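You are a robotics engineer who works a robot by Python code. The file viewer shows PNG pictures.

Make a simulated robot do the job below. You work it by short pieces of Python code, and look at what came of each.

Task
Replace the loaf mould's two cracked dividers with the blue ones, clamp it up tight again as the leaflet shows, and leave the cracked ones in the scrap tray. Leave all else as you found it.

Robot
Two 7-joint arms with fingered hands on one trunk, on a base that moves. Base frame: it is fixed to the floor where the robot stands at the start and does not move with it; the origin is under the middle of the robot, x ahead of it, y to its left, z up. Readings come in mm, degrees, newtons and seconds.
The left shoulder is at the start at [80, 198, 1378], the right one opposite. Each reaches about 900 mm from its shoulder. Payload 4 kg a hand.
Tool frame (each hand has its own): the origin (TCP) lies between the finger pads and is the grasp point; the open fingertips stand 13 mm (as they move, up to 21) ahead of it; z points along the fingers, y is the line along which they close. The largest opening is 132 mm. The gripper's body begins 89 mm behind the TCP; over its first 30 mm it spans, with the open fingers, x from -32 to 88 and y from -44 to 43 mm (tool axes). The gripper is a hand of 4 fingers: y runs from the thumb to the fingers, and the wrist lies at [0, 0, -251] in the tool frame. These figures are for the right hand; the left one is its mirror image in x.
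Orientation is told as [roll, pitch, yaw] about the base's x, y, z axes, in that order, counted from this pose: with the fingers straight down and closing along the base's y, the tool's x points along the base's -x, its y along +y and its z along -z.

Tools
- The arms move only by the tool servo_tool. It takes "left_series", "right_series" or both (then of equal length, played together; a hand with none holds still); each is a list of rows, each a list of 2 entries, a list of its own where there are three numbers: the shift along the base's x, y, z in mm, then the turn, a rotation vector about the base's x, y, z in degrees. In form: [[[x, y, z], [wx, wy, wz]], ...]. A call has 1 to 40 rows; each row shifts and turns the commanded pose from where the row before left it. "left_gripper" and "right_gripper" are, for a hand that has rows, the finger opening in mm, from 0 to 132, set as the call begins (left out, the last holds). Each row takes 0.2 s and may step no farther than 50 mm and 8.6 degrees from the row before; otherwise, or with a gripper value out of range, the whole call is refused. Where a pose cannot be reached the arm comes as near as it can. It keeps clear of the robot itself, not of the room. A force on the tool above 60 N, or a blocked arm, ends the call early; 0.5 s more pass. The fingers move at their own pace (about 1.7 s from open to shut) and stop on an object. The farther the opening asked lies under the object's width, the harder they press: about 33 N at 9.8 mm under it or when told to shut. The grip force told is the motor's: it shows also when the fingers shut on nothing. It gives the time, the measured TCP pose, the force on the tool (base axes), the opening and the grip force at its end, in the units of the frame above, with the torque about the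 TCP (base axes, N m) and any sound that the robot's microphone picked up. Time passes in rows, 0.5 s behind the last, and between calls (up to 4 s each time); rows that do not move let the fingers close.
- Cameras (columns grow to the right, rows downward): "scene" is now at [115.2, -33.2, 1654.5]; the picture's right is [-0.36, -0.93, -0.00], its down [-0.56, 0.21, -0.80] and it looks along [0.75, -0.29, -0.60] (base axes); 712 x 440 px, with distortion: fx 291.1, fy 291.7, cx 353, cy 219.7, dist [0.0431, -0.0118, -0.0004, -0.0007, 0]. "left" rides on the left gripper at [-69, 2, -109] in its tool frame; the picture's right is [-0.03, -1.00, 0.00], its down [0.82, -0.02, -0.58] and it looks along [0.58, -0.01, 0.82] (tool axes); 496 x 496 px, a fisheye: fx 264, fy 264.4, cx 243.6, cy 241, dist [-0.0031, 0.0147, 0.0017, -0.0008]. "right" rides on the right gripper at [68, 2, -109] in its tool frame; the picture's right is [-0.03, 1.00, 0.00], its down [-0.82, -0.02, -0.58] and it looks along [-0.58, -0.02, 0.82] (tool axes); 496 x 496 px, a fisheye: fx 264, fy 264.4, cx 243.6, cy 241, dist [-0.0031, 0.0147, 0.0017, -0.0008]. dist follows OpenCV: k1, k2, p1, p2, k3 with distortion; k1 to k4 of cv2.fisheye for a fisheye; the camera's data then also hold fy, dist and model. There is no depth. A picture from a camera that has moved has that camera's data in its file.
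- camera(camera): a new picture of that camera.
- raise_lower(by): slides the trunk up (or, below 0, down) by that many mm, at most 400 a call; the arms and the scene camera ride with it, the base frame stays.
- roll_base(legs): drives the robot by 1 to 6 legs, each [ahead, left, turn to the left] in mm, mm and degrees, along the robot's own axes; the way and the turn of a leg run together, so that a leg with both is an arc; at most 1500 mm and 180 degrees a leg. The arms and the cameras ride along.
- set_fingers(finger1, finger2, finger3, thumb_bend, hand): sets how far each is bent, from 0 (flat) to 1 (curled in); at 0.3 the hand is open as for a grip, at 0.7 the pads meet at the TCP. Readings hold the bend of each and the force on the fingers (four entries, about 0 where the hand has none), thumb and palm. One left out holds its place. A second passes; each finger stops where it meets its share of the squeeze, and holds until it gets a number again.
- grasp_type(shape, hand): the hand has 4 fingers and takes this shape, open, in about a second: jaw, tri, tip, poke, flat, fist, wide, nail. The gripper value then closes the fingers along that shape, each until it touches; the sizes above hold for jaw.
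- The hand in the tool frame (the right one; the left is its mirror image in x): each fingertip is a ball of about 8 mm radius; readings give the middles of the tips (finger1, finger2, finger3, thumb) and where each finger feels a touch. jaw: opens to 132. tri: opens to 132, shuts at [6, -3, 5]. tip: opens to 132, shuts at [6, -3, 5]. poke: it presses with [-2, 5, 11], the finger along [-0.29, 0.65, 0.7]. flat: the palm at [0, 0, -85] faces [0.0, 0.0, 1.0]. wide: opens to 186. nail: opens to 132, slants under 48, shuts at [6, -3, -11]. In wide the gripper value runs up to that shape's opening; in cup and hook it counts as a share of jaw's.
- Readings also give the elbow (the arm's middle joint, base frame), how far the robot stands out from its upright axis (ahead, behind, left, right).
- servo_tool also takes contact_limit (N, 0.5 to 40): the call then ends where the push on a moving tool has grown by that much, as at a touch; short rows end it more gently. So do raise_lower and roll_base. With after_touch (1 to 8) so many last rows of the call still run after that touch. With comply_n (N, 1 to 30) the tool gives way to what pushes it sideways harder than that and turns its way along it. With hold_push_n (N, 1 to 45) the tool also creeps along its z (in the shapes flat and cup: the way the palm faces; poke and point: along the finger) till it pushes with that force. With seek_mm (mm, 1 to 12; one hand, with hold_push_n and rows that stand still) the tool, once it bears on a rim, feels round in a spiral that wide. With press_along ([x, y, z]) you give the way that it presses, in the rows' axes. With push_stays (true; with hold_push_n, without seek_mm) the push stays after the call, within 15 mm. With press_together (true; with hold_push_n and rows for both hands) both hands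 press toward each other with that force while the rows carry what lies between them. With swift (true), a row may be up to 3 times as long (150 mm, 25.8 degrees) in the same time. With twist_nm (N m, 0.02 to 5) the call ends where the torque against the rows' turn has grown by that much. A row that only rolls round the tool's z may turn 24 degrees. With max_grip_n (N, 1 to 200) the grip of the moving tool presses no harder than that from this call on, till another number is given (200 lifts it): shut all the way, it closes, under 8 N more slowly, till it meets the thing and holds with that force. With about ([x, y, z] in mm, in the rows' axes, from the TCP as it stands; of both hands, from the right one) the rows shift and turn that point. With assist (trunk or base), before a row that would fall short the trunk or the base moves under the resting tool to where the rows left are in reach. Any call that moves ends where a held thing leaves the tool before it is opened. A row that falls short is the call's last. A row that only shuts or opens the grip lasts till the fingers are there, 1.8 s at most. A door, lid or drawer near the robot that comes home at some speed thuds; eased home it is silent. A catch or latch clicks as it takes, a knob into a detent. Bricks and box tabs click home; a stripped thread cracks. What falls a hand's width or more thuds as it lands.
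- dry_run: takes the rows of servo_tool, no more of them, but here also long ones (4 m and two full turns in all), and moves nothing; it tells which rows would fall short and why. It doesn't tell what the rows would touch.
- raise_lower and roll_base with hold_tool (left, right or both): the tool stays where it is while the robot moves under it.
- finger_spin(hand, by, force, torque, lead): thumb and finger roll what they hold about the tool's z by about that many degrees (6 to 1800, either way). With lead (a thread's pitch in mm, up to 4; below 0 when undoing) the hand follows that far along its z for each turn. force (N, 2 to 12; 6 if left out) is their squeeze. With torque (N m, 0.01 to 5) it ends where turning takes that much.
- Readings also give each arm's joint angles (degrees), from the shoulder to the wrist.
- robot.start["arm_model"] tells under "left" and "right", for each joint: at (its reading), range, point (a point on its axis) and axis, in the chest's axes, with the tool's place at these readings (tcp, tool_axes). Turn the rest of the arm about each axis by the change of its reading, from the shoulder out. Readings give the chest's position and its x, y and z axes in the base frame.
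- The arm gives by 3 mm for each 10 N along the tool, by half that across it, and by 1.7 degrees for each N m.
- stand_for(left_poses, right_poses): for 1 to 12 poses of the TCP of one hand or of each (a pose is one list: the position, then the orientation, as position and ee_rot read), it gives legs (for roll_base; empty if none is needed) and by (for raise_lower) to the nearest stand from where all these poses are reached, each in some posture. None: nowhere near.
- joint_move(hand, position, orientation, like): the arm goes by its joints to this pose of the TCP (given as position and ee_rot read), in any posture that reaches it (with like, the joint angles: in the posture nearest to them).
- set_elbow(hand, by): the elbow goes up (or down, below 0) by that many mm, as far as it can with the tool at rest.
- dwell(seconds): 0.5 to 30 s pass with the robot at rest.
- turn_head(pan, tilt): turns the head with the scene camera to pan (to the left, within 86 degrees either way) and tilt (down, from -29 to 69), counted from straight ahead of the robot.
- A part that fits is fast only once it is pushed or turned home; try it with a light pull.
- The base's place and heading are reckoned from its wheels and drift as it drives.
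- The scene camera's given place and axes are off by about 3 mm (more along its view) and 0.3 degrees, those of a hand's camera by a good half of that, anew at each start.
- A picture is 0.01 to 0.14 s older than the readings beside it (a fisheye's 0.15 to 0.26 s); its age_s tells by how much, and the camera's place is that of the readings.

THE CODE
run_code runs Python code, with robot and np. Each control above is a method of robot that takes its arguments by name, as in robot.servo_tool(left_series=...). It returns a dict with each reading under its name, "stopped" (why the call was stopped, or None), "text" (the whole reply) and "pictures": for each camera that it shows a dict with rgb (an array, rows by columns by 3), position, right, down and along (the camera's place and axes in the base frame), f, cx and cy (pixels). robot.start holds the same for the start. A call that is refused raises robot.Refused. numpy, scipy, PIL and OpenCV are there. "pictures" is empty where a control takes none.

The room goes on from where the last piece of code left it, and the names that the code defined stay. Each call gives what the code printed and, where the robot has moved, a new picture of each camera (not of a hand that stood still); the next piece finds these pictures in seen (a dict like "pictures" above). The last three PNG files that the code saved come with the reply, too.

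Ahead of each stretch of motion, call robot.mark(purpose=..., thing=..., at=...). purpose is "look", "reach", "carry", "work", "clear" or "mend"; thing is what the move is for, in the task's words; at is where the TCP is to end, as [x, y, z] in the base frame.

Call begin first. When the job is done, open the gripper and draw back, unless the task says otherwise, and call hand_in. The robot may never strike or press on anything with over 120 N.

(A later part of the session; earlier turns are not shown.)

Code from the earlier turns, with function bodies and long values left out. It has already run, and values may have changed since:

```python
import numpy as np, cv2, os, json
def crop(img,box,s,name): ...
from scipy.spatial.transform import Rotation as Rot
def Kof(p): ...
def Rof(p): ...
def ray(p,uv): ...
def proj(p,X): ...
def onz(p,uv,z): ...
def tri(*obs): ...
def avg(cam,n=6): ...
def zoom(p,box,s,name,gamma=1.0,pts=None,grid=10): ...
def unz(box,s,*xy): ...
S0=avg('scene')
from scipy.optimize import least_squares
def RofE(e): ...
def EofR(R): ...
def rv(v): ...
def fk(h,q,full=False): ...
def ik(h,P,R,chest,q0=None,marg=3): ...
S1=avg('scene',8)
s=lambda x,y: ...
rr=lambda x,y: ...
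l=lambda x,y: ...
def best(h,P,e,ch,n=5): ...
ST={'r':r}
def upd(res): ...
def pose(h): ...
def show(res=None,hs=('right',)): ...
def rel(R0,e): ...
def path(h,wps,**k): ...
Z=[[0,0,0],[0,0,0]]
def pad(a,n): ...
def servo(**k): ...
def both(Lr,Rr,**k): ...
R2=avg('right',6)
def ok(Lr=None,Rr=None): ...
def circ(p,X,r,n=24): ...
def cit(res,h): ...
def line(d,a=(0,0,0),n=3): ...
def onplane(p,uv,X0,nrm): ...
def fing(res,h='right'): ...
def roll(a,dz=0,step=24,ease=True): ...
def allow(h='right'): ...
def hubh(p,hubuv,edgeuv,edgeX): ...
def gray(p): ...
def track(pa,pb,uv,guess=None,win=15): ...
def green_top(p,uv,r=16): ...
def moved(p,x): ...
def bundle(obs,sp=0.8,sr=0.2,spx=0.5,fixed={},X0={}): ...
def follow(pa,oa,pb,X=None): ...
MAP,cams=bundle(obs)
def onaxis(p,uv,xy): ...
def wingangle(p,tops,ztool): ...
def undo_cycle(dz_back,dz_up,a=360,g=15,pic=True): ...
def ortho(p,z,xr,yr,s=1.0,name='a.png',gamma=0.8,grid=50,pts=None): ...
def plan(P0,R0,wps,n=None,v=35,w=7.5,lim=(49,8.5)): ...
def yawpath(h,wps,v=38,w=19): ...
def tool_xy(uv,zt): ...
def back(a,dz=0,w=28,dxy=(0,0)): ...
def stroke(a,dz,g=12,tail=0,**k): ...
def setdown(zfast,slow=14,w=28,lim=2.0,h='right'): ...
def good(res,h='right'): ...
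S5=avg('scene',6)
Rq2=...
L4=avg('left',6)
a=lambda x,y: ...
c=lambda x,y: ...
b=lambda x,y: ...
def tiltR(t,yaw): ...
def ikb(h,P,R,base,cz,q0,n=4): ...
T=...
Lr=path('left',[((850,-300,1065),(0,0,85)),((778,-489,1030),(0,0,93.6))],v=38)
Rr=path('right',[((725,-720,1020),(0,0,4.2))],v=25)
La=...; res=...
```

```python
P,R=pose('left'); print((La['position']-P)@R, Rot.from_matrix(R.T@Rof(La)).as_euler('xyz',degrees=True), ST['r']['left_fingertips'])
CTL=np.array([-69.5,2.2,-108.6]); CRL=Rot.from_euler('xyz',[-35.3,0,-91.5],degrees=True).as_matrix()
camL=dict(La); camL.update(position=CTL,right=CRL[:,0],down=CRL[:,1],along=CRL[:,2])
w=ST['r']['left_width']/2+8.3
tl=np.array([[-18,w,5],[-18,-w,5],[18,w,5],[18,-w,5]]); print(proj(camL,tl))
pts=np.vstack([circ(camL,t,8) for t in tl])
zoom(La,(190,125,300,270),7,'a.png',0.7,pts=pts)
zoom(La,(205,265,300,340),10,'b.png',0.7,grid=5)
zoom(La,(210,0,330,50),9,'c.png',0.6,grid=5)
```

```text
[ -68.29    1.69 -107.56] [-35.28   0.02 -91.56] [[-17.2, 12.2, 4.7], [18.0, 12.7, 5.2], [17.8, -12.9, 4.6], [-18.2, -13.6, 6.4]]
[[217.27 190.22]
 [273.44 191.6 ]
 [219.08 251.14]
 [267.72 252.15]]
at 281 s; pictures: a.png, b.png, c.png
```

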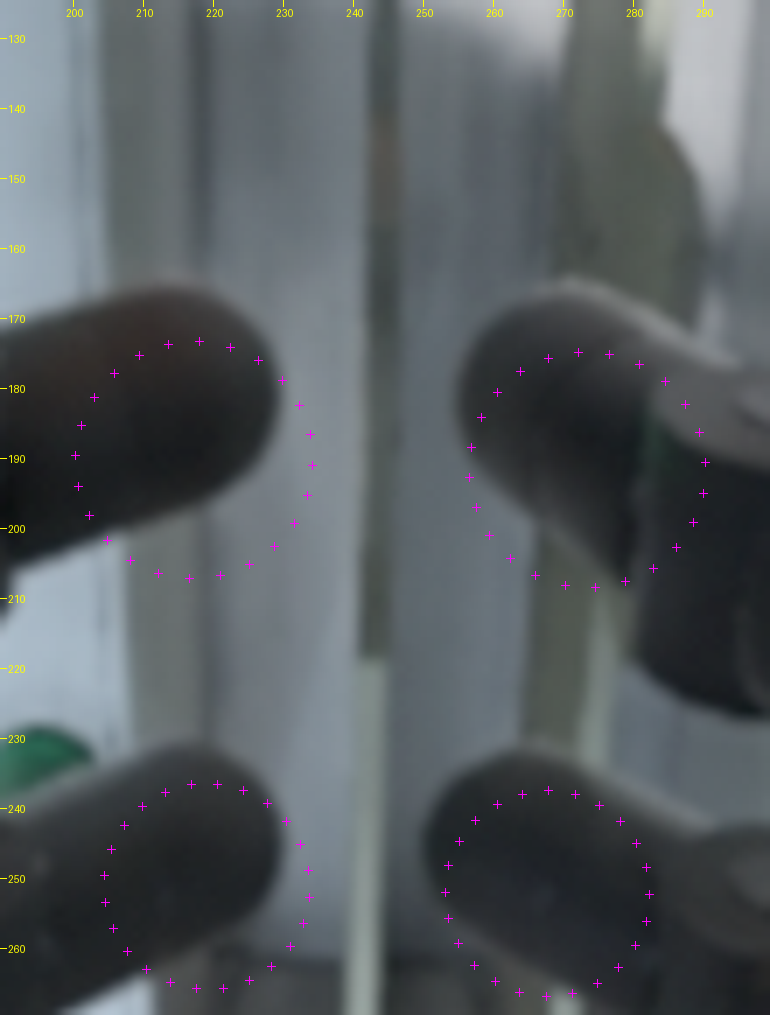

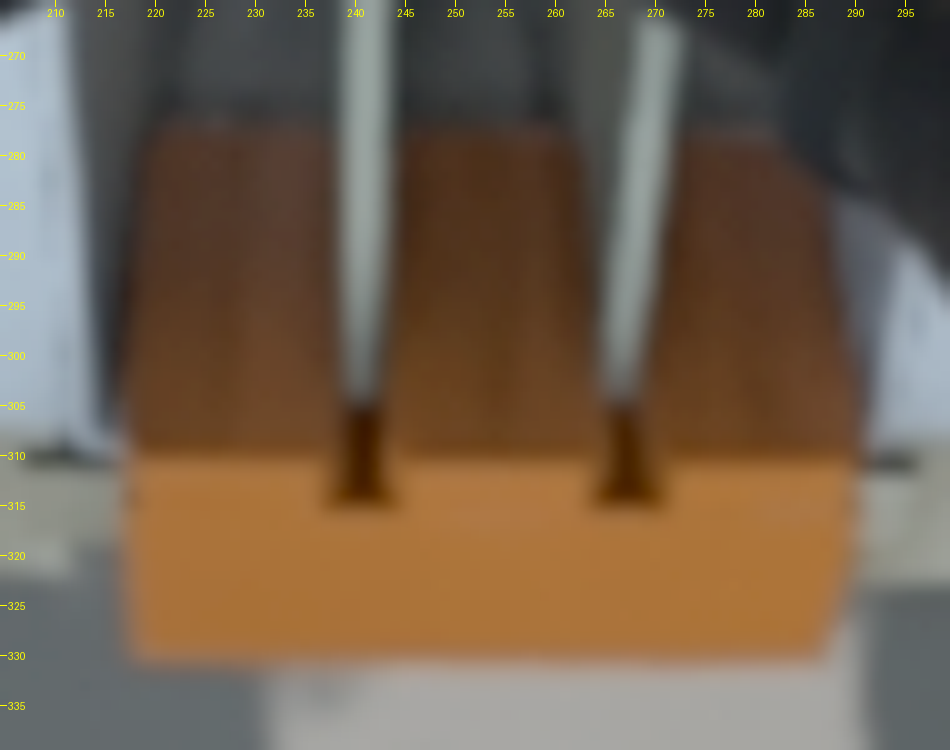

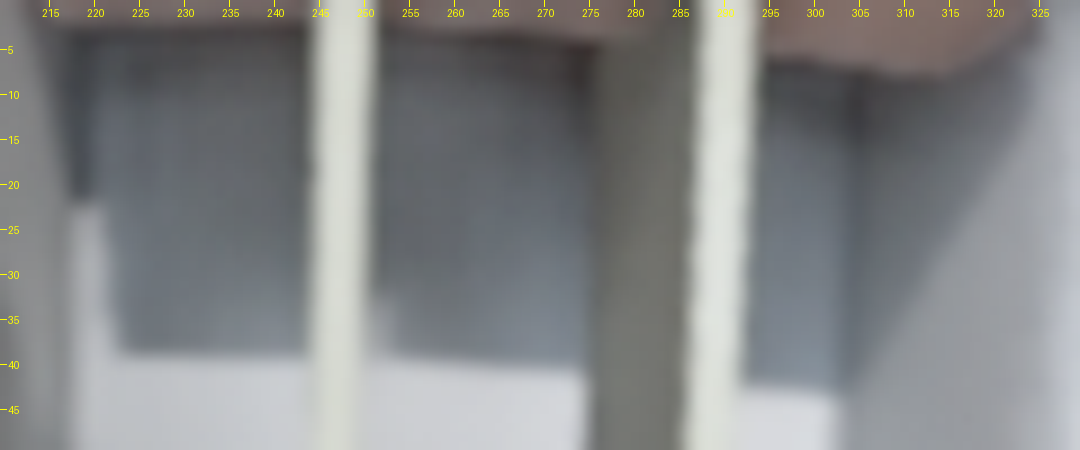

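```python
B=(190,125)
edge={0:[(130,292),(170,286),(215,296),(255,330),(280,400),(270,450),(235,492),(190,511)],
      1:[(570,279),(520,290),(480,325),(456,400),(468,455),(495,492)],
      2:[(150,750),(190,742),(235,755),(270,795),(282,845),(268,895),(235,928)],
      3:[(530,744),(480,757),(440,795),(423,845),(435,895),(465,926)]}
def fitcam(base,edge,tl,B,s):
    def f(x):
        c=moved(base,x[:6]); out=[]
        for k,pp in edge.items():
            d=ray(c,unz(B,s,*pp)); v=tl[k]+np.array([0,np.sign(tl[k][1])*x[6],0])-c['position']
            out+=list((np.linalg.norm(np.cross(d,v),axis=1)-x[7])/0.25)
        return np.r_[out,x[:3]/3,x[3:6]/0.2,x[6]/0.5,(x[7]-8)/0.2]
    s_=least_squares(f,np.r_[np.zeros(7),8]); print(s_.x,np.sqrt(np.mean(s_.fun**2))); return s_.x
x=fitcam(camL,edge,tl,B,7); camL2=moved(camL,x[:6]); print(camL2['position'])
DL=x[:6]
def fixL(p):
    """picture of the left camera with the fitted mount offset; also gives the tool's pose"""
    Rt=Rof(p)@CRL.T; Pt=np.array(p['position'])-Rt@CTL
    q=dict(p); Rc=Rt@Rof(camL2); q.update(position=Pt+Rt@camL2['position'],right=Rc[:,0],down=Rc[:,1],along=Rc[:,2]); q['P']=Pt; q['R']=Rt; return q
Lf=fixL(La); print(Lf['P'],EofR(Lf['R']))
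for nm,c in (('given',La),('fitted',Lf)):
    print(nm,'comb',onz(c,[(217.5,330.5),(287,330.3),(216.7,310.5),(290.5,310.7)],979.5).round(1).tolist(),'pins',onz(c,[(181.5,108),(348,116),(322.5,251)],984.5).round(1).tolist(),'stud',onz(c,[(142.5,26.5)],990).round(1))
print(MAP)
```

```text
[ 5.03 -1.59  1.15  0.21  0.03  0.14 -0.06  7.69] 1.0648332862215195
[ -64.47    0.61 -107.45]
[ 777.29 -490.84 1028.84] [-0.02 -0.22 93.36]
given comb [[763.5, -645.6, 979.5], [834.2, -640.1, 979.5], [762.3, -613.3, 979.5], [831.1, -608.5, 979.5]] pins [[737.3, -440.4, 984.5], [833.9, -434.4, 984.5], [840.1, -533.3, 984.5]] stud [[ 715.  -392.3  990. ]]
fitted comb [[765.4, -648.9, 979.5], [835.8, -644.1, 979.5], [764.3, -616.8, 979.5], [832.8, -612.5, 979.5]] pins [[739.9, -445.1, 984.5], [835.9, -439.5, 984.5], [841.9, -537.8, 984.5]] stud [[ 718.  -397.4  990. ]]
{'C1': array([ 763.86, -654.49,  979.71]), 'C2': array([ 835.75, -651.06,  980.34]), 'C3': array([ 762.48, -621.53,  978.86]), 'C4': array([ 833.14, -618.25,  979.12]), 'nFR': array([ 728.79, -595.33,  989.6 ]), 'pBR': array([ 846.98, -536.83,  983.85]), 'pFR': array([ 745.95, -543.23,  984.69])}
at 281 s; pictures: none, as the robot has not moved
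```

```python
def toolL(uv,zt): return onplane(camL2,uv,(0,0,zt),np.array([0,0,1.]))
print(toolL([(247.8,2),(247.0,45),(244.3,130),(241.3,270),(240.6,304.5)],66))
print('rear',toolL([(290.3,2),(288.7,45),(270.5,270),(266.6,304.5)],66))
print('tab far top',toolL([(243,218.7)],41),toolL([(243,218.7)],45),'near',toolL([(244,157),(244,140)],41))
print('slots',toolL([(240.6,315),(267,315),(240.6,310.3)],51.5))
```

```text
[[-114.5    -1.32   66.  ]
 [ -85.88   -1.56   66.  ]
 [ -29.91   -1.3    66.  ]
 [  89.62   -1.68   66.  ]
 [ 135.74   -1.81   66.  ]]
rear [[-116.49  -26.64   66.  ]
 [ -87.57  -26.83   66.  ]
 [  89.21  -27.39   66.  ]
 [ 135.47  -27.74   66.  ]]
tab far top [[22.95 -1.62 41.  ]] [[25.31 -1.68 45.  ]] near [[-18.75  -1.25  41.  ]
 [-29.01  -1.    41.  ]]
slots [[134.44  -1.85  51.5 ]
 [134.25 -27.08  51.5 ]
 [127.35  -1.74  51.5 ]]
at 281 s; pictures: none, as the robot has not moved
```

```python
res=servo(left_series=[[[0.3,0,-12],[0,0,0]],[[0.2,0,-14],[0,0,0]]]); show(hs=('left',))
res=servo(left_series=[[[0,0,-5],[0,0,0]]]*4,contact_limit=4); show(hs=('left',)); fing(res,'left')
Lb=avg('left',3); zoom(Lb,(190,125,310,360),4.5,'a.png',0.7)
if not res['stopped']:
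    res=servo(left_series=[Z,Z],left_gripper=0,max_grip_n=25); show(hs=('left',)); fing(res,'left')
    Lc=avg('left',3); zoom(Lc,(190,125,310,360),4.5,'b.png',0.7); SEAT_F=(pose('left'),Lc)
```

```text
t=282.2 left P [ 779.6 -490.2 1004.1] E [ 0.  -0.2 93.3] F [0.3, 0.1, -0.1] M [-0.03, 0.02, 0.01] w 9.9 g 0.0 q [-33.  33.  23.  48. 133. 130.   7.] 
t=283.7 left P [ 778.6 -490.7  990.8] E [-0.1 -0.1 93.3] F [-1.7, -0.1, 1.3] M [-0.06, -0.05, -0.03] w 9.8 g 0.0 q [-33.  33.  21.  48. 135. 127.   9.] STOP:stopped in row 4 (left hand): the force on the tool changed by as much as was asked; the commanded pose now lies on the row's line, as far along as the tool got
 tips [[-17.2, 12.2, 4.7], [18.0, 12.7, 5.2], [18.3, -11.9, 4.9], [-18.2, -13.6, 6.4]] ff [0.0, 0.1, 2.3, 0.1, 0.1, 0.1] touch [None, None, [18.2, -29.1, 0.3], None]
at 284 s; pictures: scene, left, a.png
```

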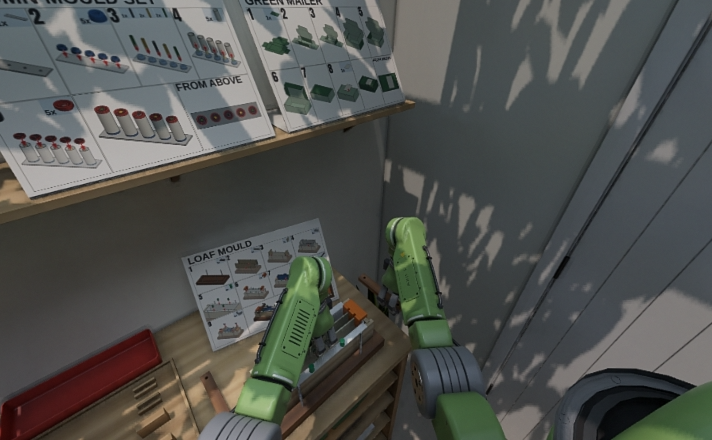

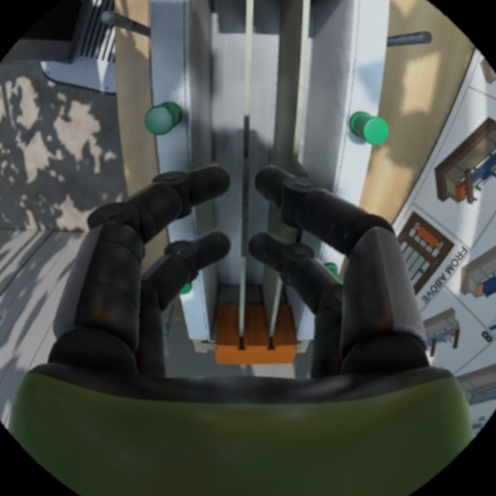

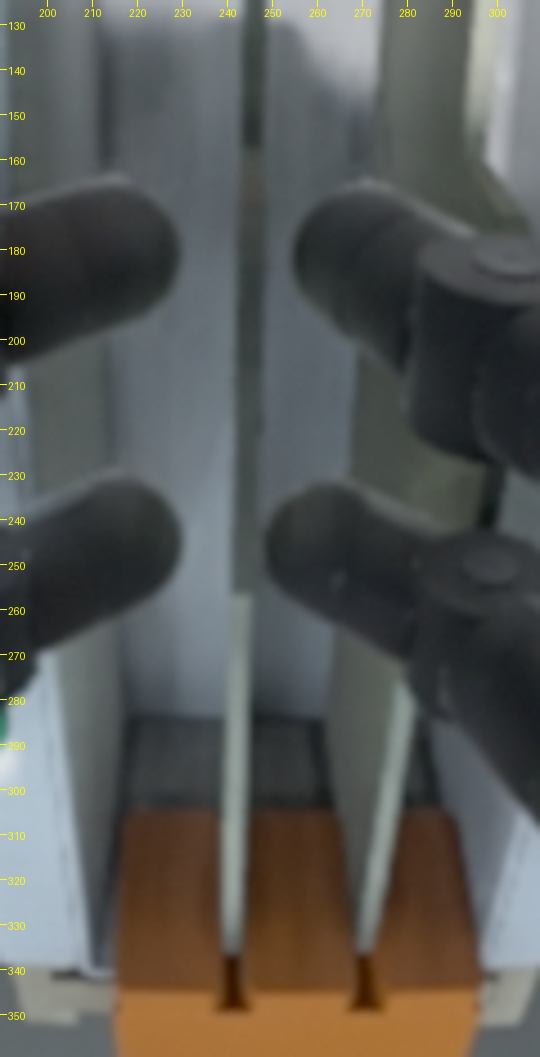

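```python
res=servo(left_series=[Z,Z],left_gripper=0,max_grip_n=25); show(hs=('left',)); fing(res,'left')
res=servo(left_series=[Z]); show(hs=('left',)); fing(res,'left')
Lc=avg('left',3); zoom(Lc,(190,125,310,360),4.5,'b.png',0.7); SEAT_F=(pose('left'),Lc)
print(onplane(camL2,[(302.5,183.5)],(-27,0,0),np.array([1.,0,0])),onplane(camL2,[(299,251)],(9,0,0),np.array([1.,0,0])))
```

```text
t=284.8 left P [ 779.4 -491.   989.9] E [ 0.  -0.3 93.3] F [-0.3, 0.0, -0.1] M [0.02, 0.0, -0.04] w 0.0 g 25.3 q [-33.  33.  21.  48. 135. 127.   9.] 
 tips [[-17.9, 7.2, 4.7], [18.0, 5.7, 3.4], [17.9, -4.9, 4.4], [-18.1, -6.5, 4.9]] ff [22.4, 21.5, 20.6, 0.0, 23.9, 0.0] touch [[-17.3, 2.1, 4.3], [17.6, 1.7, 3.3], [18.6, -1.1, 3.7], [-17.8, -0.5, 5.3]]
t=285.1 left P [ 779.3 -491.1  990.1] E [ 0.  -0.2 93.3] F [-0.1, 0.4, 0.0] M [0.02, -0.03, -0.04] w 0.0 g 24.8 q [-33.  33.  21.  48. 135. 127.   9.] 
 tips [[-17.9, 7.2, 4.7], [18.0, 5.7, 3.4], [17.9, -4.9, 4.4], [-18.1, -6.5, 4.9]] ff [22.6, 21.9, 20.8, 0.1, 23.7, 0.0] touch [[-18.2, 2.5, 3.4], [18.2, 1.8, 3.8], [17.9, -1.5, 3.7], [-17.6, -0.8, 4.8]]
[[-27.   -22.82 -16.49]] [[  9.   -27.41 -11.08]]
at 285 s; pictures: scene, left, b.png
```

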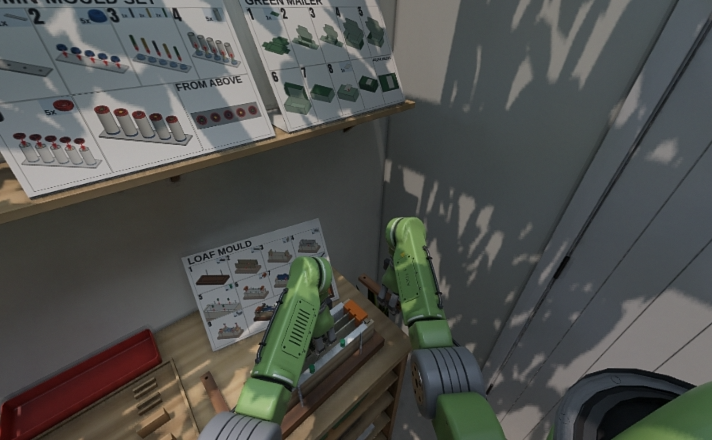

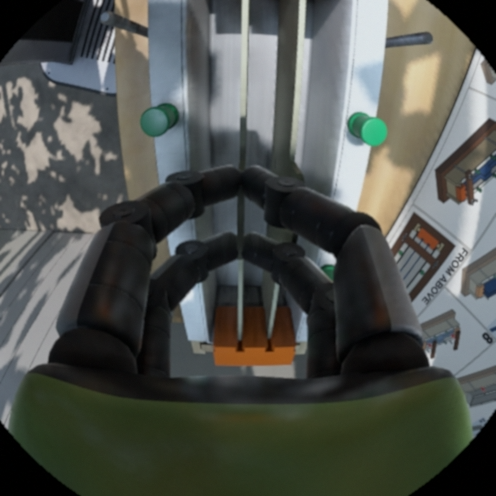

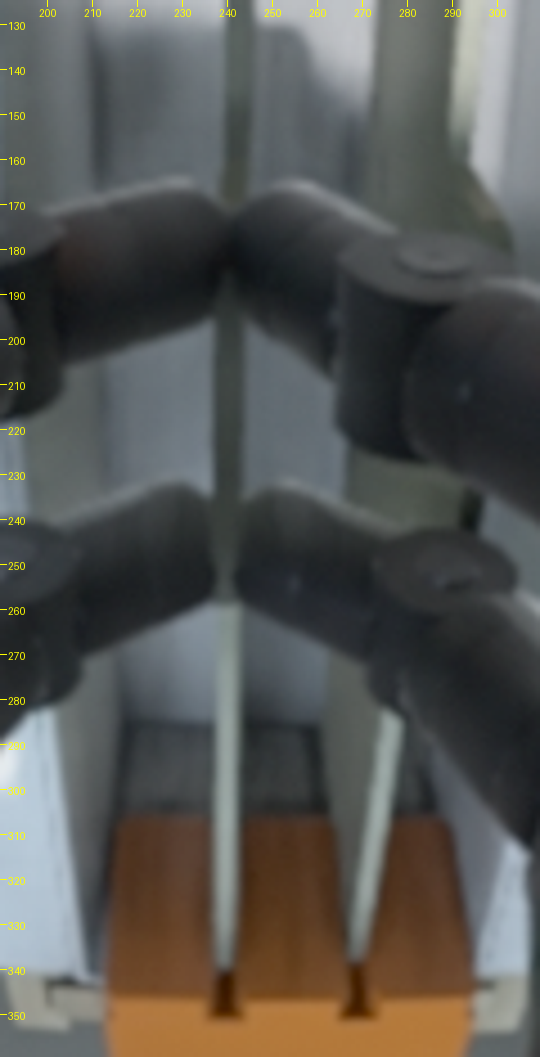

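```python
robot.mark(purpose="carry", thing="front cracked divider", at=[1132,16,922])
res=servo(left_series=[[[0,0,5],[0,0,0]]]*3,contact_limit=8); show(hs=('left',)); fing(res,'left')
if not res['stopped']:
    res=servo(left_series=line((0,0,85),n=7)+[Z]); show(hs=('left',)); fing(res,'left')
    Ld=avg('left',4); zoom(Ld,(190,0,310,360),3.2,'a.png',0.7); zoom(Ld,(205,235,290,350),9,'b.png',0.7,grid=5); LIFT_F=(pose('left'),Ld)
    Rd_=avg('right',2); zoom(Rd_,(330,180,496,400),4.5,'c.png',0.7)
```

```text
t=286.1 left P [ 777.9 -490.4 1004.3] E [-0.1 -0.1 93.3] F [0.5, 1.4, -1.2] M [0.0, -0.05, -0.02] w 0.0 g 24.9 q [-33.  32.  24.  48. 132. 131.   7.] 
 tips [[-17.9, 7.2, 4.7], [18.0, 5.7, 3.4], [17.9, -4.9, 4.4], [-18.1, -6.5, 4.9]] ff [22.6, 21.9, 21.4, 0.0, 23.4, 0.1] touch [[-17.0, 1.6, 4.0], [18.8, 2.0, 4.6], [17.9, -1.0, 3.6], [-17.6, -0.9, 5.1]]
t=287.8 left P [ 778.2 -490.1 1089.9] E [-0.1 -0.1 93.3] F [-0.5, 0.1, -0.4] M [0.03, -0.05, 0.01] w 0.0 g 25.4 q [-33.  32.  37.  43. 120. 148.  -6.] 
 tips [[-17.9, 7.2, 4.7], [18.0, 5.7, 3.4], [17.9, -4.9, 4.4], [-18.1, -6.5, 4.9]] ff [22.8, 21.8, 21.5, 0.0, 23.1, 0.0] touch [[-17.7, 2.1, 4.6], [17.9, 2.1, 4.0], [17.6, -0.4, 3.4], [-17.9, -0.6, 4.9]]
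at 288 s; pictures: scene, left, a.png, b.png, c.png
```

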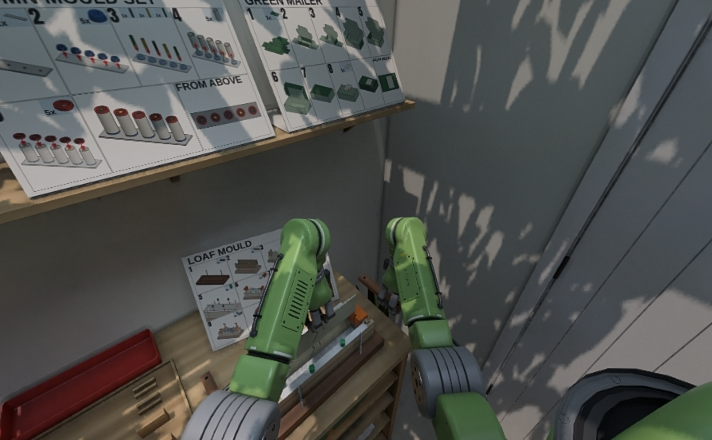

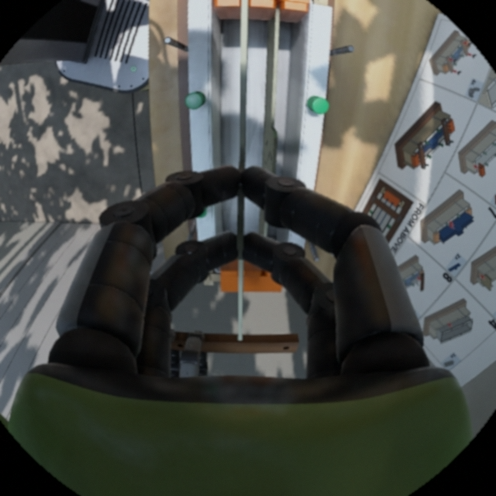

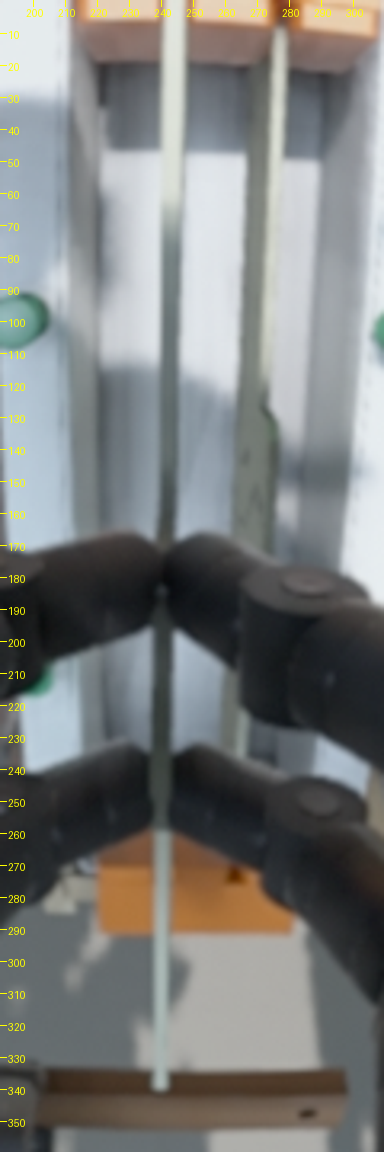

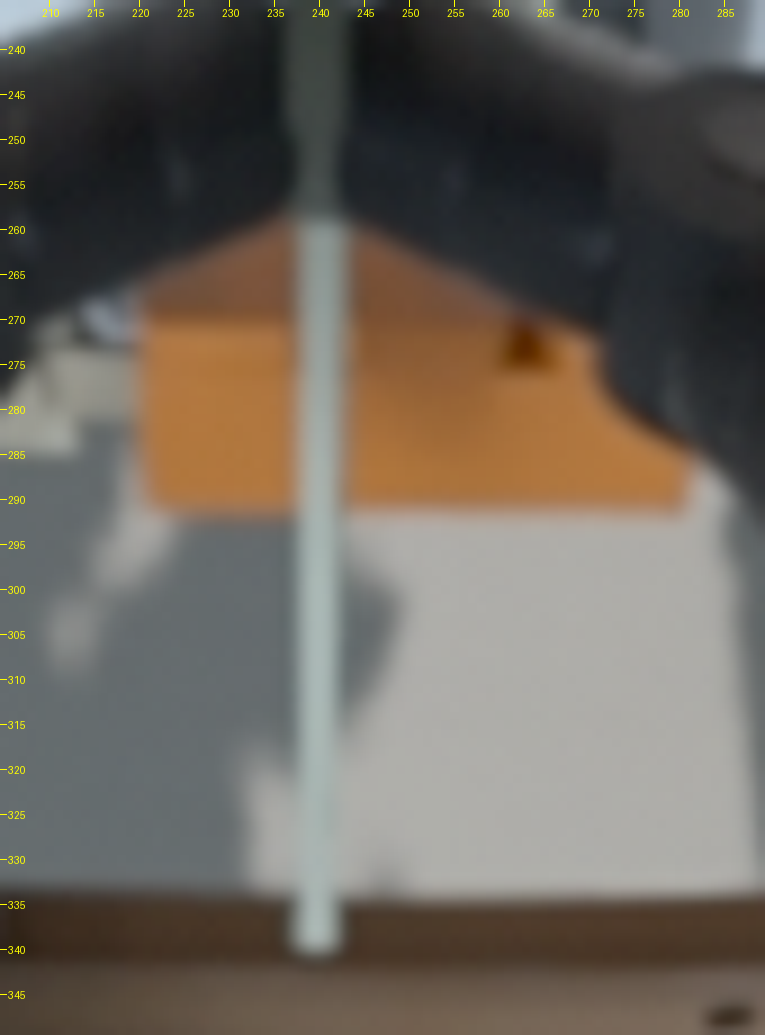

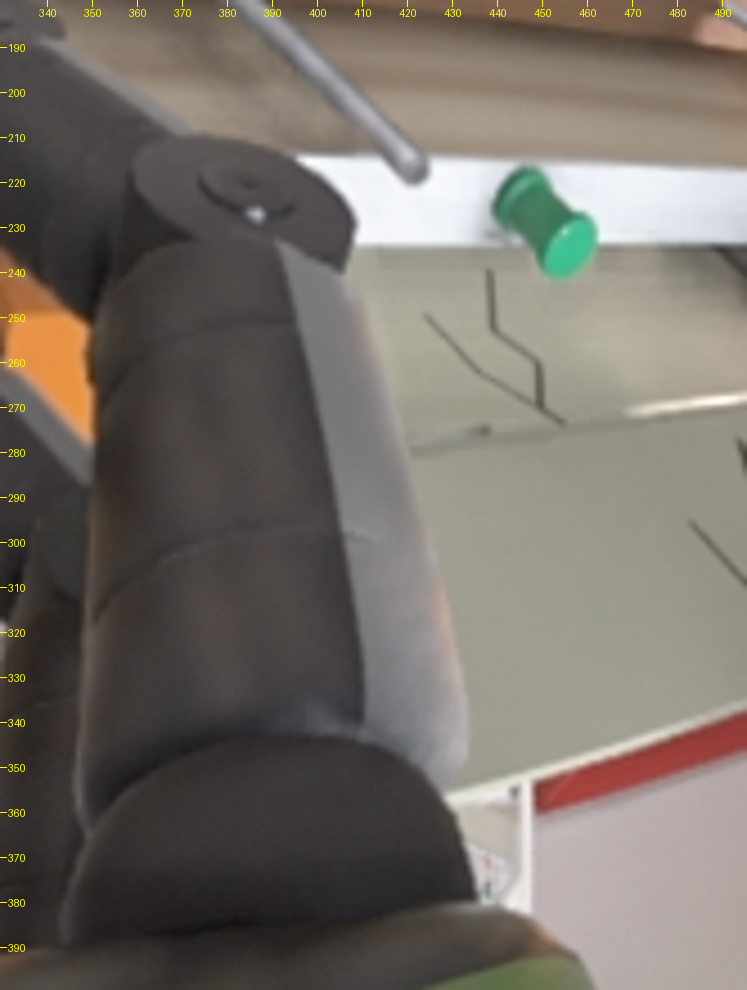

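```python
print('shelf',tri((S0,(523,71)),(S1,(541.5,94.5))),tri((S0,(523,75)),(S1,(541.5,99))))
res=upd(robot.raise_lower(by=-155,hold_tool='both')); show(hs=('right','left')); print(res['chest position'])
def trayR(t,ro=4,yaw=91.0): return rv((0,-t,0))@rv((ro,0,0))@RofE((0,0,yaw))
Lr=path('left',[((800,-465,1106),RofE((0,0,93.3))),((905,-330,1104),trayR(6,0,93)),((1010,-120,1068),trayR(24,2)),((1095,8,985),trayR(37)),((1116,14,952),trayR(42))],v=38,w=5)
print(len(Lr),ok(Lr=Lr))
```

```text
shelf (array([ 1054.8, -1098.7,  1431. ]), [1.3, 1.3]) (array([ 1060.5, -1112.5,  1415.5]), [0.7, 0.7])
t=290.1 right P [ 724.3 -721.7 1019.1] E [ 0.2 -0.1  4.1] F [0.2, -0.6, -0.5] M [0.03, 0.03, 0.02] w 23.9 g 19.8 q [ 16.  14.  50.  46. 125. 142.  -3.] 
t=290.1 left P [ 778.8 -489.8 1091.1] E [ 0.  -0.2 93.3] F [1.1, 0.0, -1.1] M [0.01, -0.01, 0.0] w 0.0 g 24.5 q [-33.  33.  38.  43. 116. 153. -10.] 
[290.2, -226.4, 1407.9]
20 True
at 290 s; pictures: scene
```

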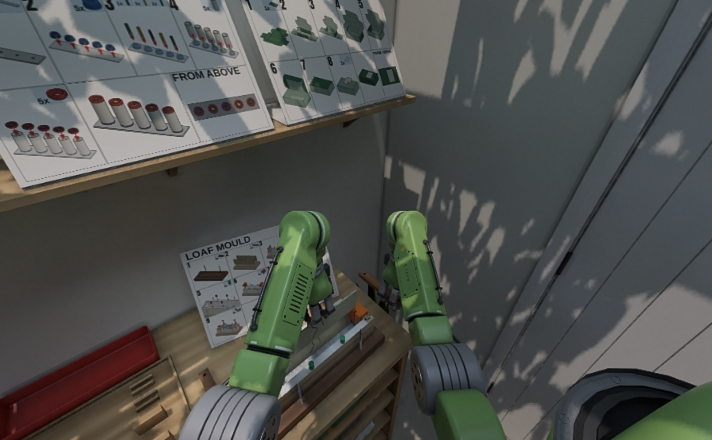

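```python
print(res['text'][:400]); print(res['stopped'], res['trunk travel left (down, up)'])
print([k for k in res if k not in ST['r'] or not (k.startswith('left') or k.startswith('right'))])
print(res['text'][-400:])
for t,ro in ((42,4),(42,7),(48,8)):
    tgt=np.array([1190-102*np.sin(np.radians(t)),16,855+7+102*np.cos(np.radians(t))])
    Lr=path('left',[((800,-465,1106),RofE((0,0,93.3))),((905,-330,1104),trayR(6,0,93)),((1010,-120,1068),trayR(24,2)),((1095,8,985),trayR(t-5,ro)),(tgt,trayR(t,ro))],v=38,w=5)
    print(t,ro,tgt,robot.dry_run(left_series=Lr)['text'][:330])
```

```text
clock: 290.1
left_position: [778.8, -489.8, 1091.1]
left_ee_rot: [0.0, -0.2, 93.3]
left_ft_force: [1.1, 0.0, -1.1]
left_moment: [0.01, -0.01, 0.0]
left_width: 0.0
left_grasp_force: 24.5
left_shape: jaw
left_bend: [0.71, 0.71, 0.71, 0.71]
left_finger forces: [23.1, 21.7, 21.4, 0.0, 23.3, 0.0]
left_fingertips: [[-17.9, 7.2, 4.7], [18.0, 5.7, 3.4], [17.9, -4.9, 4.4], [-18.1, -6.5, 4.9]]
left_touch: [
None [-818.0, 22.0]
['stopped', 'text', 'clock', 'trunk travel left (down, up)', 'robot x, y, heading', 'stands out', 'chest position', 'chest axes', 'head pan, tilt', 'pictures']
, -3.3]
right_elbow: [472.2, -552.2, 1202.3]
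right hand out of reach, approached as far as the arm can: row 1
trunk travel left (down, up): [-818.0, 22.0]
robot x, y, heading: [286.3, -222.8, -17.6]
stands out: [625.0, 275.0, 290.0, 408.0]
chest position: [290.2, -226.4, 1407.9]
chest axes: [[0.9524, -0.3049, -0.0031], [0.3049, 0.9524, 0.0014], [0.0025, -0.0023, 1.0]]
head pan, tilt: [-21.1, 36.4]
42 4 [1121.75   16.    937.8 ] left hand would fall short: row 20 (row 20: joint 5 at its end (1 is at the shoulder); short by 8.0 mm and 1.0 degrees; another posture of the arm reaches the last pose; with assist the robot looks for a place from which the rows are in reach)
left fingertips at the last pose, as now bent (base frame): [[1118.0, 34.0, 930.0], [1
42 7 [1121.75   16.    937.8 ] every row is in reach
left fingertips at the last pose, as now bent (base frame): [[1118.0, 34.0, 931.0], [1121.0, -2.0, 930.0], [1130.0, -2.0, 938.0], [1127.0, 34.0, 940.0]]
48 8 [1114.2    16.    930.25] every row is in reach
left fingertips at the last pose, as now bent (base frame): [[1111.0, 34.0, 923.0], [1115.0, -1.0, 922.0], [1123.0, -1.0, 931.0], [1120.0, 35.0, 933.0]]
at 290 s; pictures: scene
```

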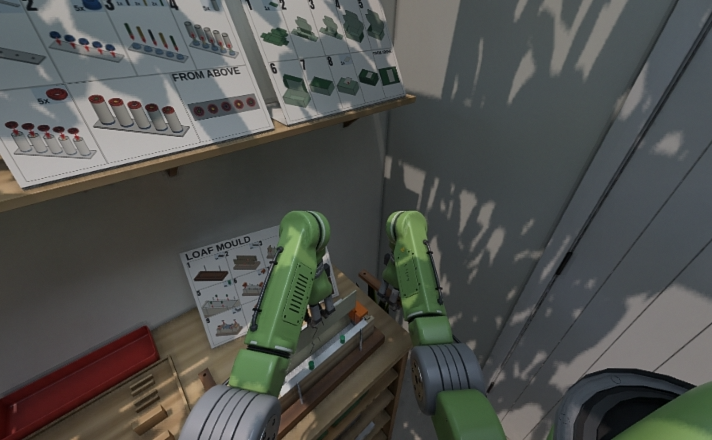

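```python
def plateR(t,ex,ez):
    e=np.array([ex,1,ez]); e/=np.linalg.norm(e)
    z0=np.array([0,0,-1.]); z0-=e*(e@z0); z0/=np.linalg.norm(z0)
    z=rv(-e*t)@z0; x=-e; return np.c_[x,np.cross(z,x),z]
def tray_target(R,xw=1188,zf=855,yc=16):
    c=np.array([R@np.array([sx*136,0,102.]) for sx in (-1,1)])
    return np.array([xw-c[:,0].max(),yc-c[:,1].mean()+3,zf-c[:,2].min()]),c
def tray_rows(R,up=18,pre=None):
    tgt,c=tray_target(R); P0,R0=pose('left'); full=rel(R0,R)
    w=[((P0[0]+22,-465,1106),0*full),((905,-330,1104),0.15*full),((1005,-125,1068),0.55*full),(tgt+np.array([-22,-6,50]),0.92*full),(tgt+np.array([-4,0,up]),full)]
    return plan(P0,R0,w,v=38,w=5),tgt
for t in (38,44,50):
    for ex,ez in ((-0.03,0.03),(-0.05,0.05),(-0.07,0.05),(-0.05,0.08),(-0.08,0.08)):
        Rt=plateR(t,ex,ez); rows,tgt=tray_rows(Rt,up=0)
        tx=robot.dry_run(left_series=rows)['text']
        print(t,ex,ez,tgt.round(),tx[:130].replace('\n',' '))
```

```text
38 -0.03 0.03 [1121.   15.  939.] left hand would fall short: row 20 (row 20: joint 5 at its end (1 is at the shoulder); short by 9.0 mm and 0.0 degrees; another po
38 -0.05 0.05 [1119.   12.  942.] every row is in reach left fingertips at the last pose, as now bent (base frame): [[1111.0, 30.0, 935.0], [1113.0, -6.0, 934.0], [
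38 -0.07 0.05 [1116.   11.  942.] every row is in reach left fingertips at the last pose, as now bent (base frame): [[1108.0, 29.0, 935.0], [1111.0, -7.0, 935.0], [
38 -0.05 0.08 [1119.    9.  946.] every row is in reach left fingertips at the last pose, as now bent (base frame): [[1111.0, 28.0, 939.0], [1113.0, -8.0, 938.0], [
38 -0.08 0.08 [1115.    8.  946.] every row is in reach left fingertips at the last pose, as now bent (base frame): [[1107.0, 26.0, 939.0], [1110.0, -10.0, 938.0], 
44 -0.03 0.03 [1113.   15.  932.] left hand would fall short: row 19 (row 19: joint 3, 5 at its end (1 is at the shoulder); short by 11.0 mm and 1.0 degrees; anothe
44 -0.05 0.05 [1111.   12.  935.] every row is in reach left fingertips at the last pose, as now bent (base frame): [[1104.0, 30.0, 928.0], [1106.0, -6.0, 927.0], [
44 -0.07 0.05 [1108.   10.  935.] every row is in reach left fingertips at the last pose, as now bent (base frame): [[1101.0, 29.0, 927.0], [1103.0, -7.0, 927.0], [
44 -0.05 0.08 [1111.   10.  939.] every row is in reach left fingertips at the last pose, as now bent (base frame): [[1104.0, 28.0, 932.0], [1106.0, -8.0, 931.0], [
44 -0.08 0.08 [1107.    8.  939.] every row is in reach left fingertips at the last pose, as now bent (base frame): [[1100.0, 26.0, 932.0], [1103.0, -10.0, 931.0], 
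50 -0.03 0.03 [1106.   15.  925.] left hand would fall short: row 18, 19, 20 (row 18: joint 5 at its end (1 is at the shoulder); short by 17.0 mm and 2.0 degrees; a
50 -0.05 0.05 [1103.   12.  927.] left hand would fall short: row 19, 20 (row 19: joint 5 at its end (1 is at the shoulder); short by 26.0 mm and 2.0 degrees; anoth
50 -0.07 0.05 [1101.   10.  927.] every row is in reach left fingertips at the last pose, as now bent (base frame): [[1095.0, 28.0, 920.0], [1097.0, -7.0, 920.0], [
50 -0.05 0.08 [1103.   10.  931.] left hand would fall short: row 19 (row 19: joint 5 at its end (1 is at the shoulder); short by 6.0 mm and 0.0 degrees; another po
50 -0.08 0.08 [1100.    8.  931.] every row is in reach left fingertips at the last pose, as now bent (base frame): [[1093.0, 26.0, 924.0], [1096.0, -10.0, 923.0],
at 290 s; pictures: scene
```

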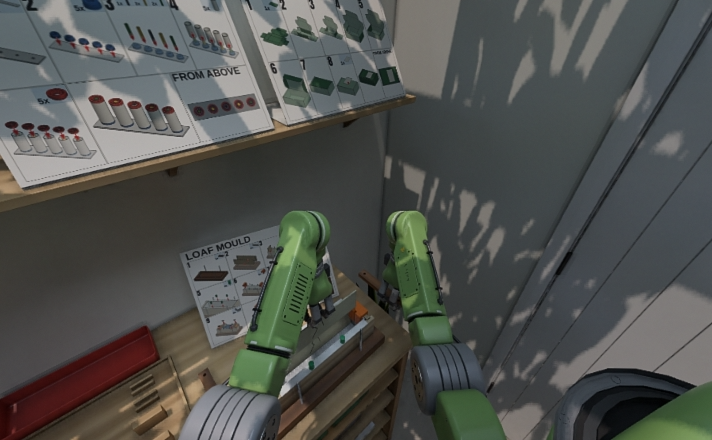

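```python
Rt=plateR(43,-0.06,0.055); rows,tgtT=tray_rows(Rt,up=20); print(tgtT,EofR(Rt))
if ok(Lr=rows):
    res=servo(left_series=rows+[Z]); show(hs=('left',)); fing(res,'left')
    Le=avg('left',3); Lef=fixL(Le)
    zoom(Le,(120,0,380,400),3,'a.png',0.6,pts=proj(Lef,[(1196.7,-134,853),(1191,165,853),(1194,16,853),(1085,16,882),(1087,-138,882)]))
    Sx=avg('scene',3); zoom(Sx,(0,280,200,440),5,'b.png',0.6)
```

```text
[1110.67   10.75  936.94] [-43.    -3.14  93.43]
t=295.3 left P [1105.6   11.2  957. ] E [-42.9  -2.8  93.4] F [0.3, 0.7, -0.5] M [-0.04, 0.02, 0.01] w 0.0 g 25.4 q [ 24.  23.  18.  52. 163.  59. -19.] 
 tips [[-18.4, 6.6, 3.7], [18.0, 5.7, 3.4], [17.9, -4.9, 4.4], [-18.1, -6.5, 4.9]] ff [23.3, 21.5, 21.2, 0.0, 23.3, 0.0] touch [[-17.6, 2.0, 5.1], [18.9, 1.2, 3.9], [17.8, -2.2, 3.8], [-17.6, -1.5, 4.1]]
at 295 s; pictures: scene, left, a.png, b.png
```

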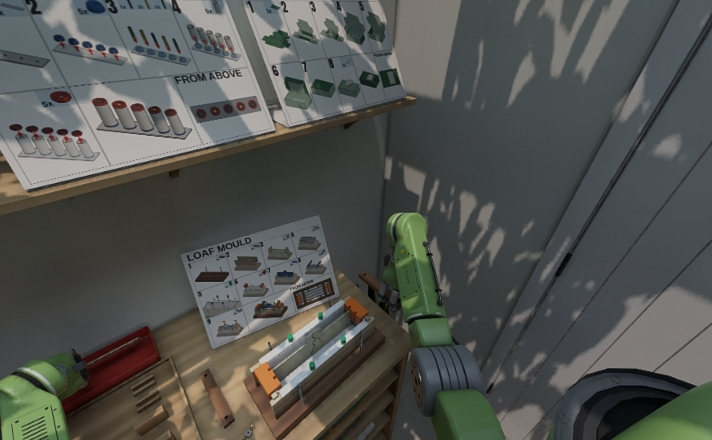

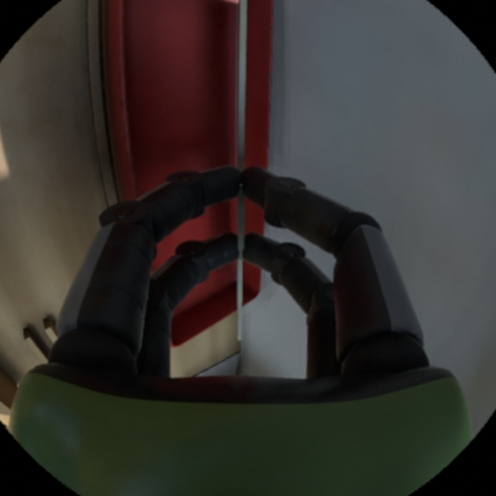

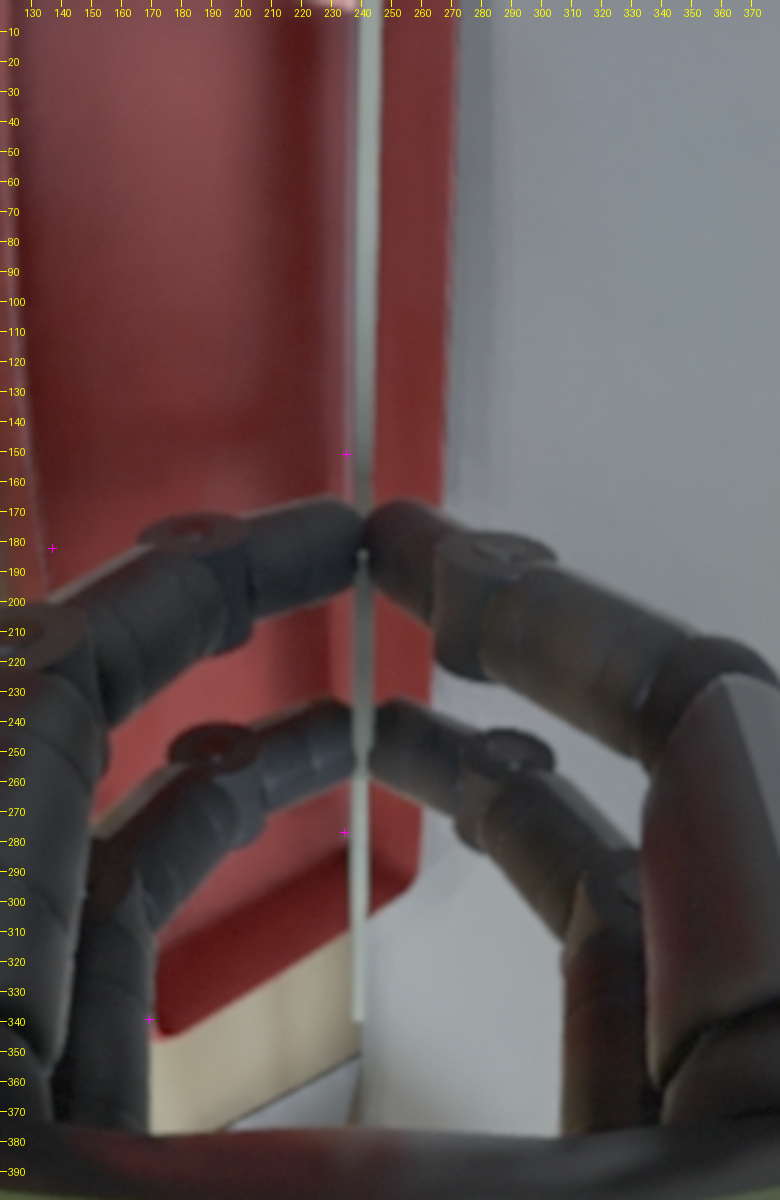

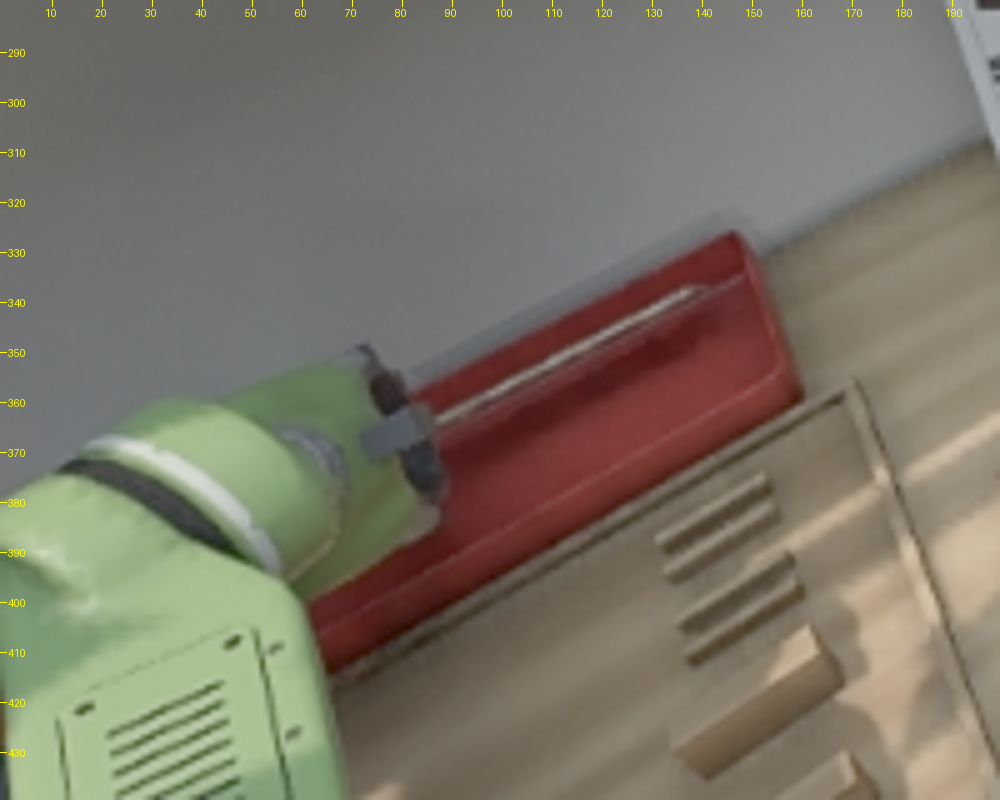

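```python
rows=[[[1.8,-1.5,-4.5],[0,0,0]]]*4+[[[0.3,0,-2.5],[0,0,0]]]*4
if ok(Lr=rows):
    res=servo(left_series=rows,contact_limit=2.0); show(hs=('left',)); fing(res,'left')
    Lg=avg('left',2); zoom(Lg,(120,0,380,400),3,'a.png',0.6)
```

```text
t=297.4 left P [1114.8    4.7  930.2] E [-43.   -2.8  93.5] F [-0.1, -0.7, 0.1] M [-0.04, -0.02, 0.02] w 0.0 g 25.0 q [ 23.  27.  13.  49. 164.  55. -16.] 
 tips [[-18.4, 6.6, 3.7], [18.0, 5.7, 3.4], [17.9, -4.9, 4.4], [-18.1, -6.5, 4.9]] ff [24.4, 22.0, 22.4, 0.1, 23.7, 0.1] touch [[-19.1, 2.1, 3.1], [18.0, 0.9, 4.0], [18.3, -2.4, 3.4], [-18.4, -0.9, 5.0]]
at 297 s; pictures: scene, left, a.png
```

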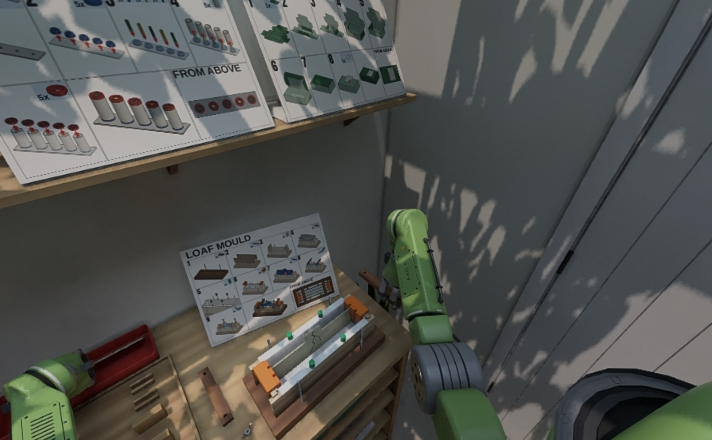

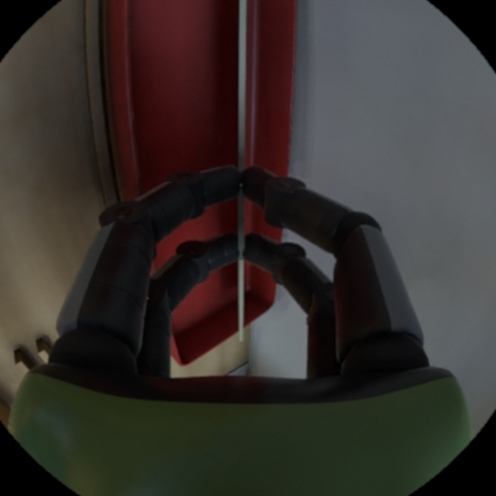

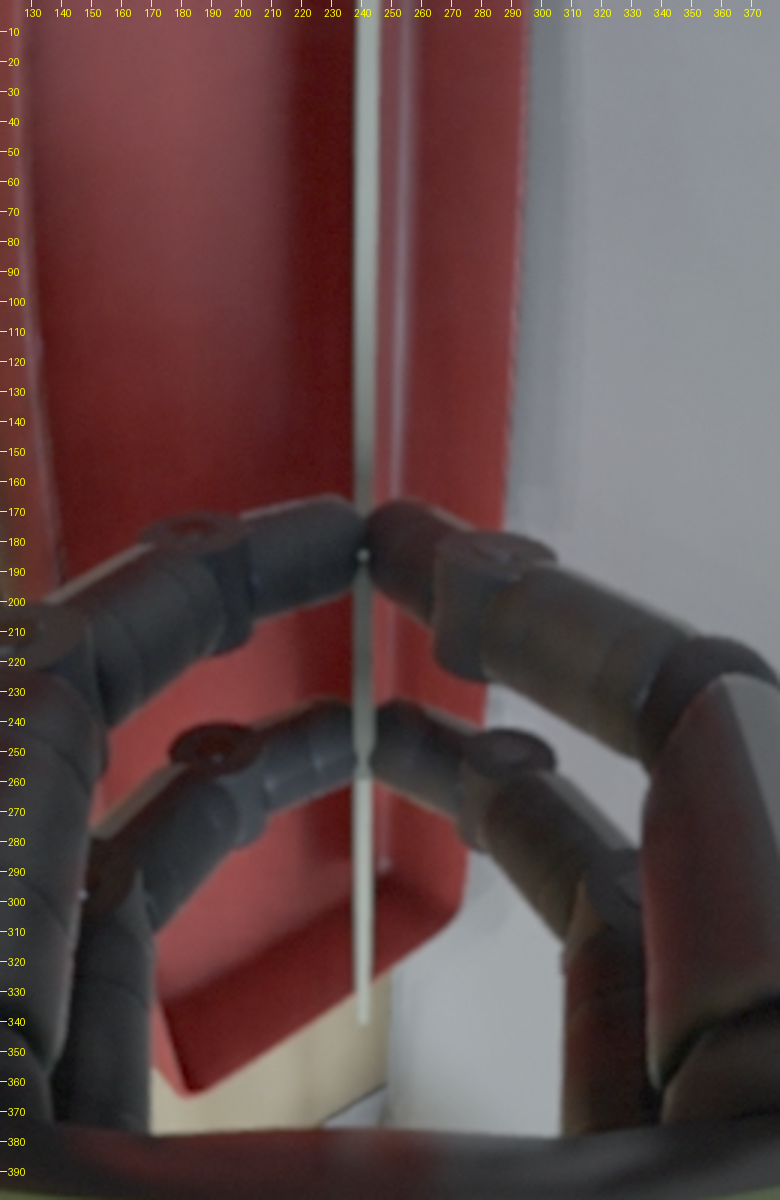

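```python
robot.mark(purpose="clear", thing="front cracked divider", at=[1080,5,975])
res=servo(left_series=[Z,Z,Z,Z],left_gripper=55); show(hs=('left',)); fing(res,'left'); print(res['text'][-200:])
Lh=avg('left',2); zoom(Lh,(60,0,380,400),3,'a.png',0.6)
```

```text
t=299.6 left P [1114.8    4.4  929.9] E [-43.1  -3.   93.5] F [0.1, 0.7, 0.0] M [-0.01, -0.03, -0.06] w 54.9 g 0.1 q [ 23.  27.  13.  49. 164.  54. -16.] 
 tips [[-18.0, 36.7, 5.2], [18.3, 35.1, 4.6], [17.9, -35.7, 5.2], [-18.3, -35.2, 5.7]] ff [0.1, 0.0, 0.1, 0.0, 0.1, 0.0] touch None
tands out: [766.0, 275.0, 523.0, 407.0]
chest position: [290.9, -223.9, 1404.4]
chest axes: [[0.9524, -0.3049, -0.0031], [0.3049, 0.9524, -0.0002], [0.003, -0.0008, 1.0]]
head pan, tilt: [-21.1, 36.4]
at 300 s; pictures: scene, left, a.png
```

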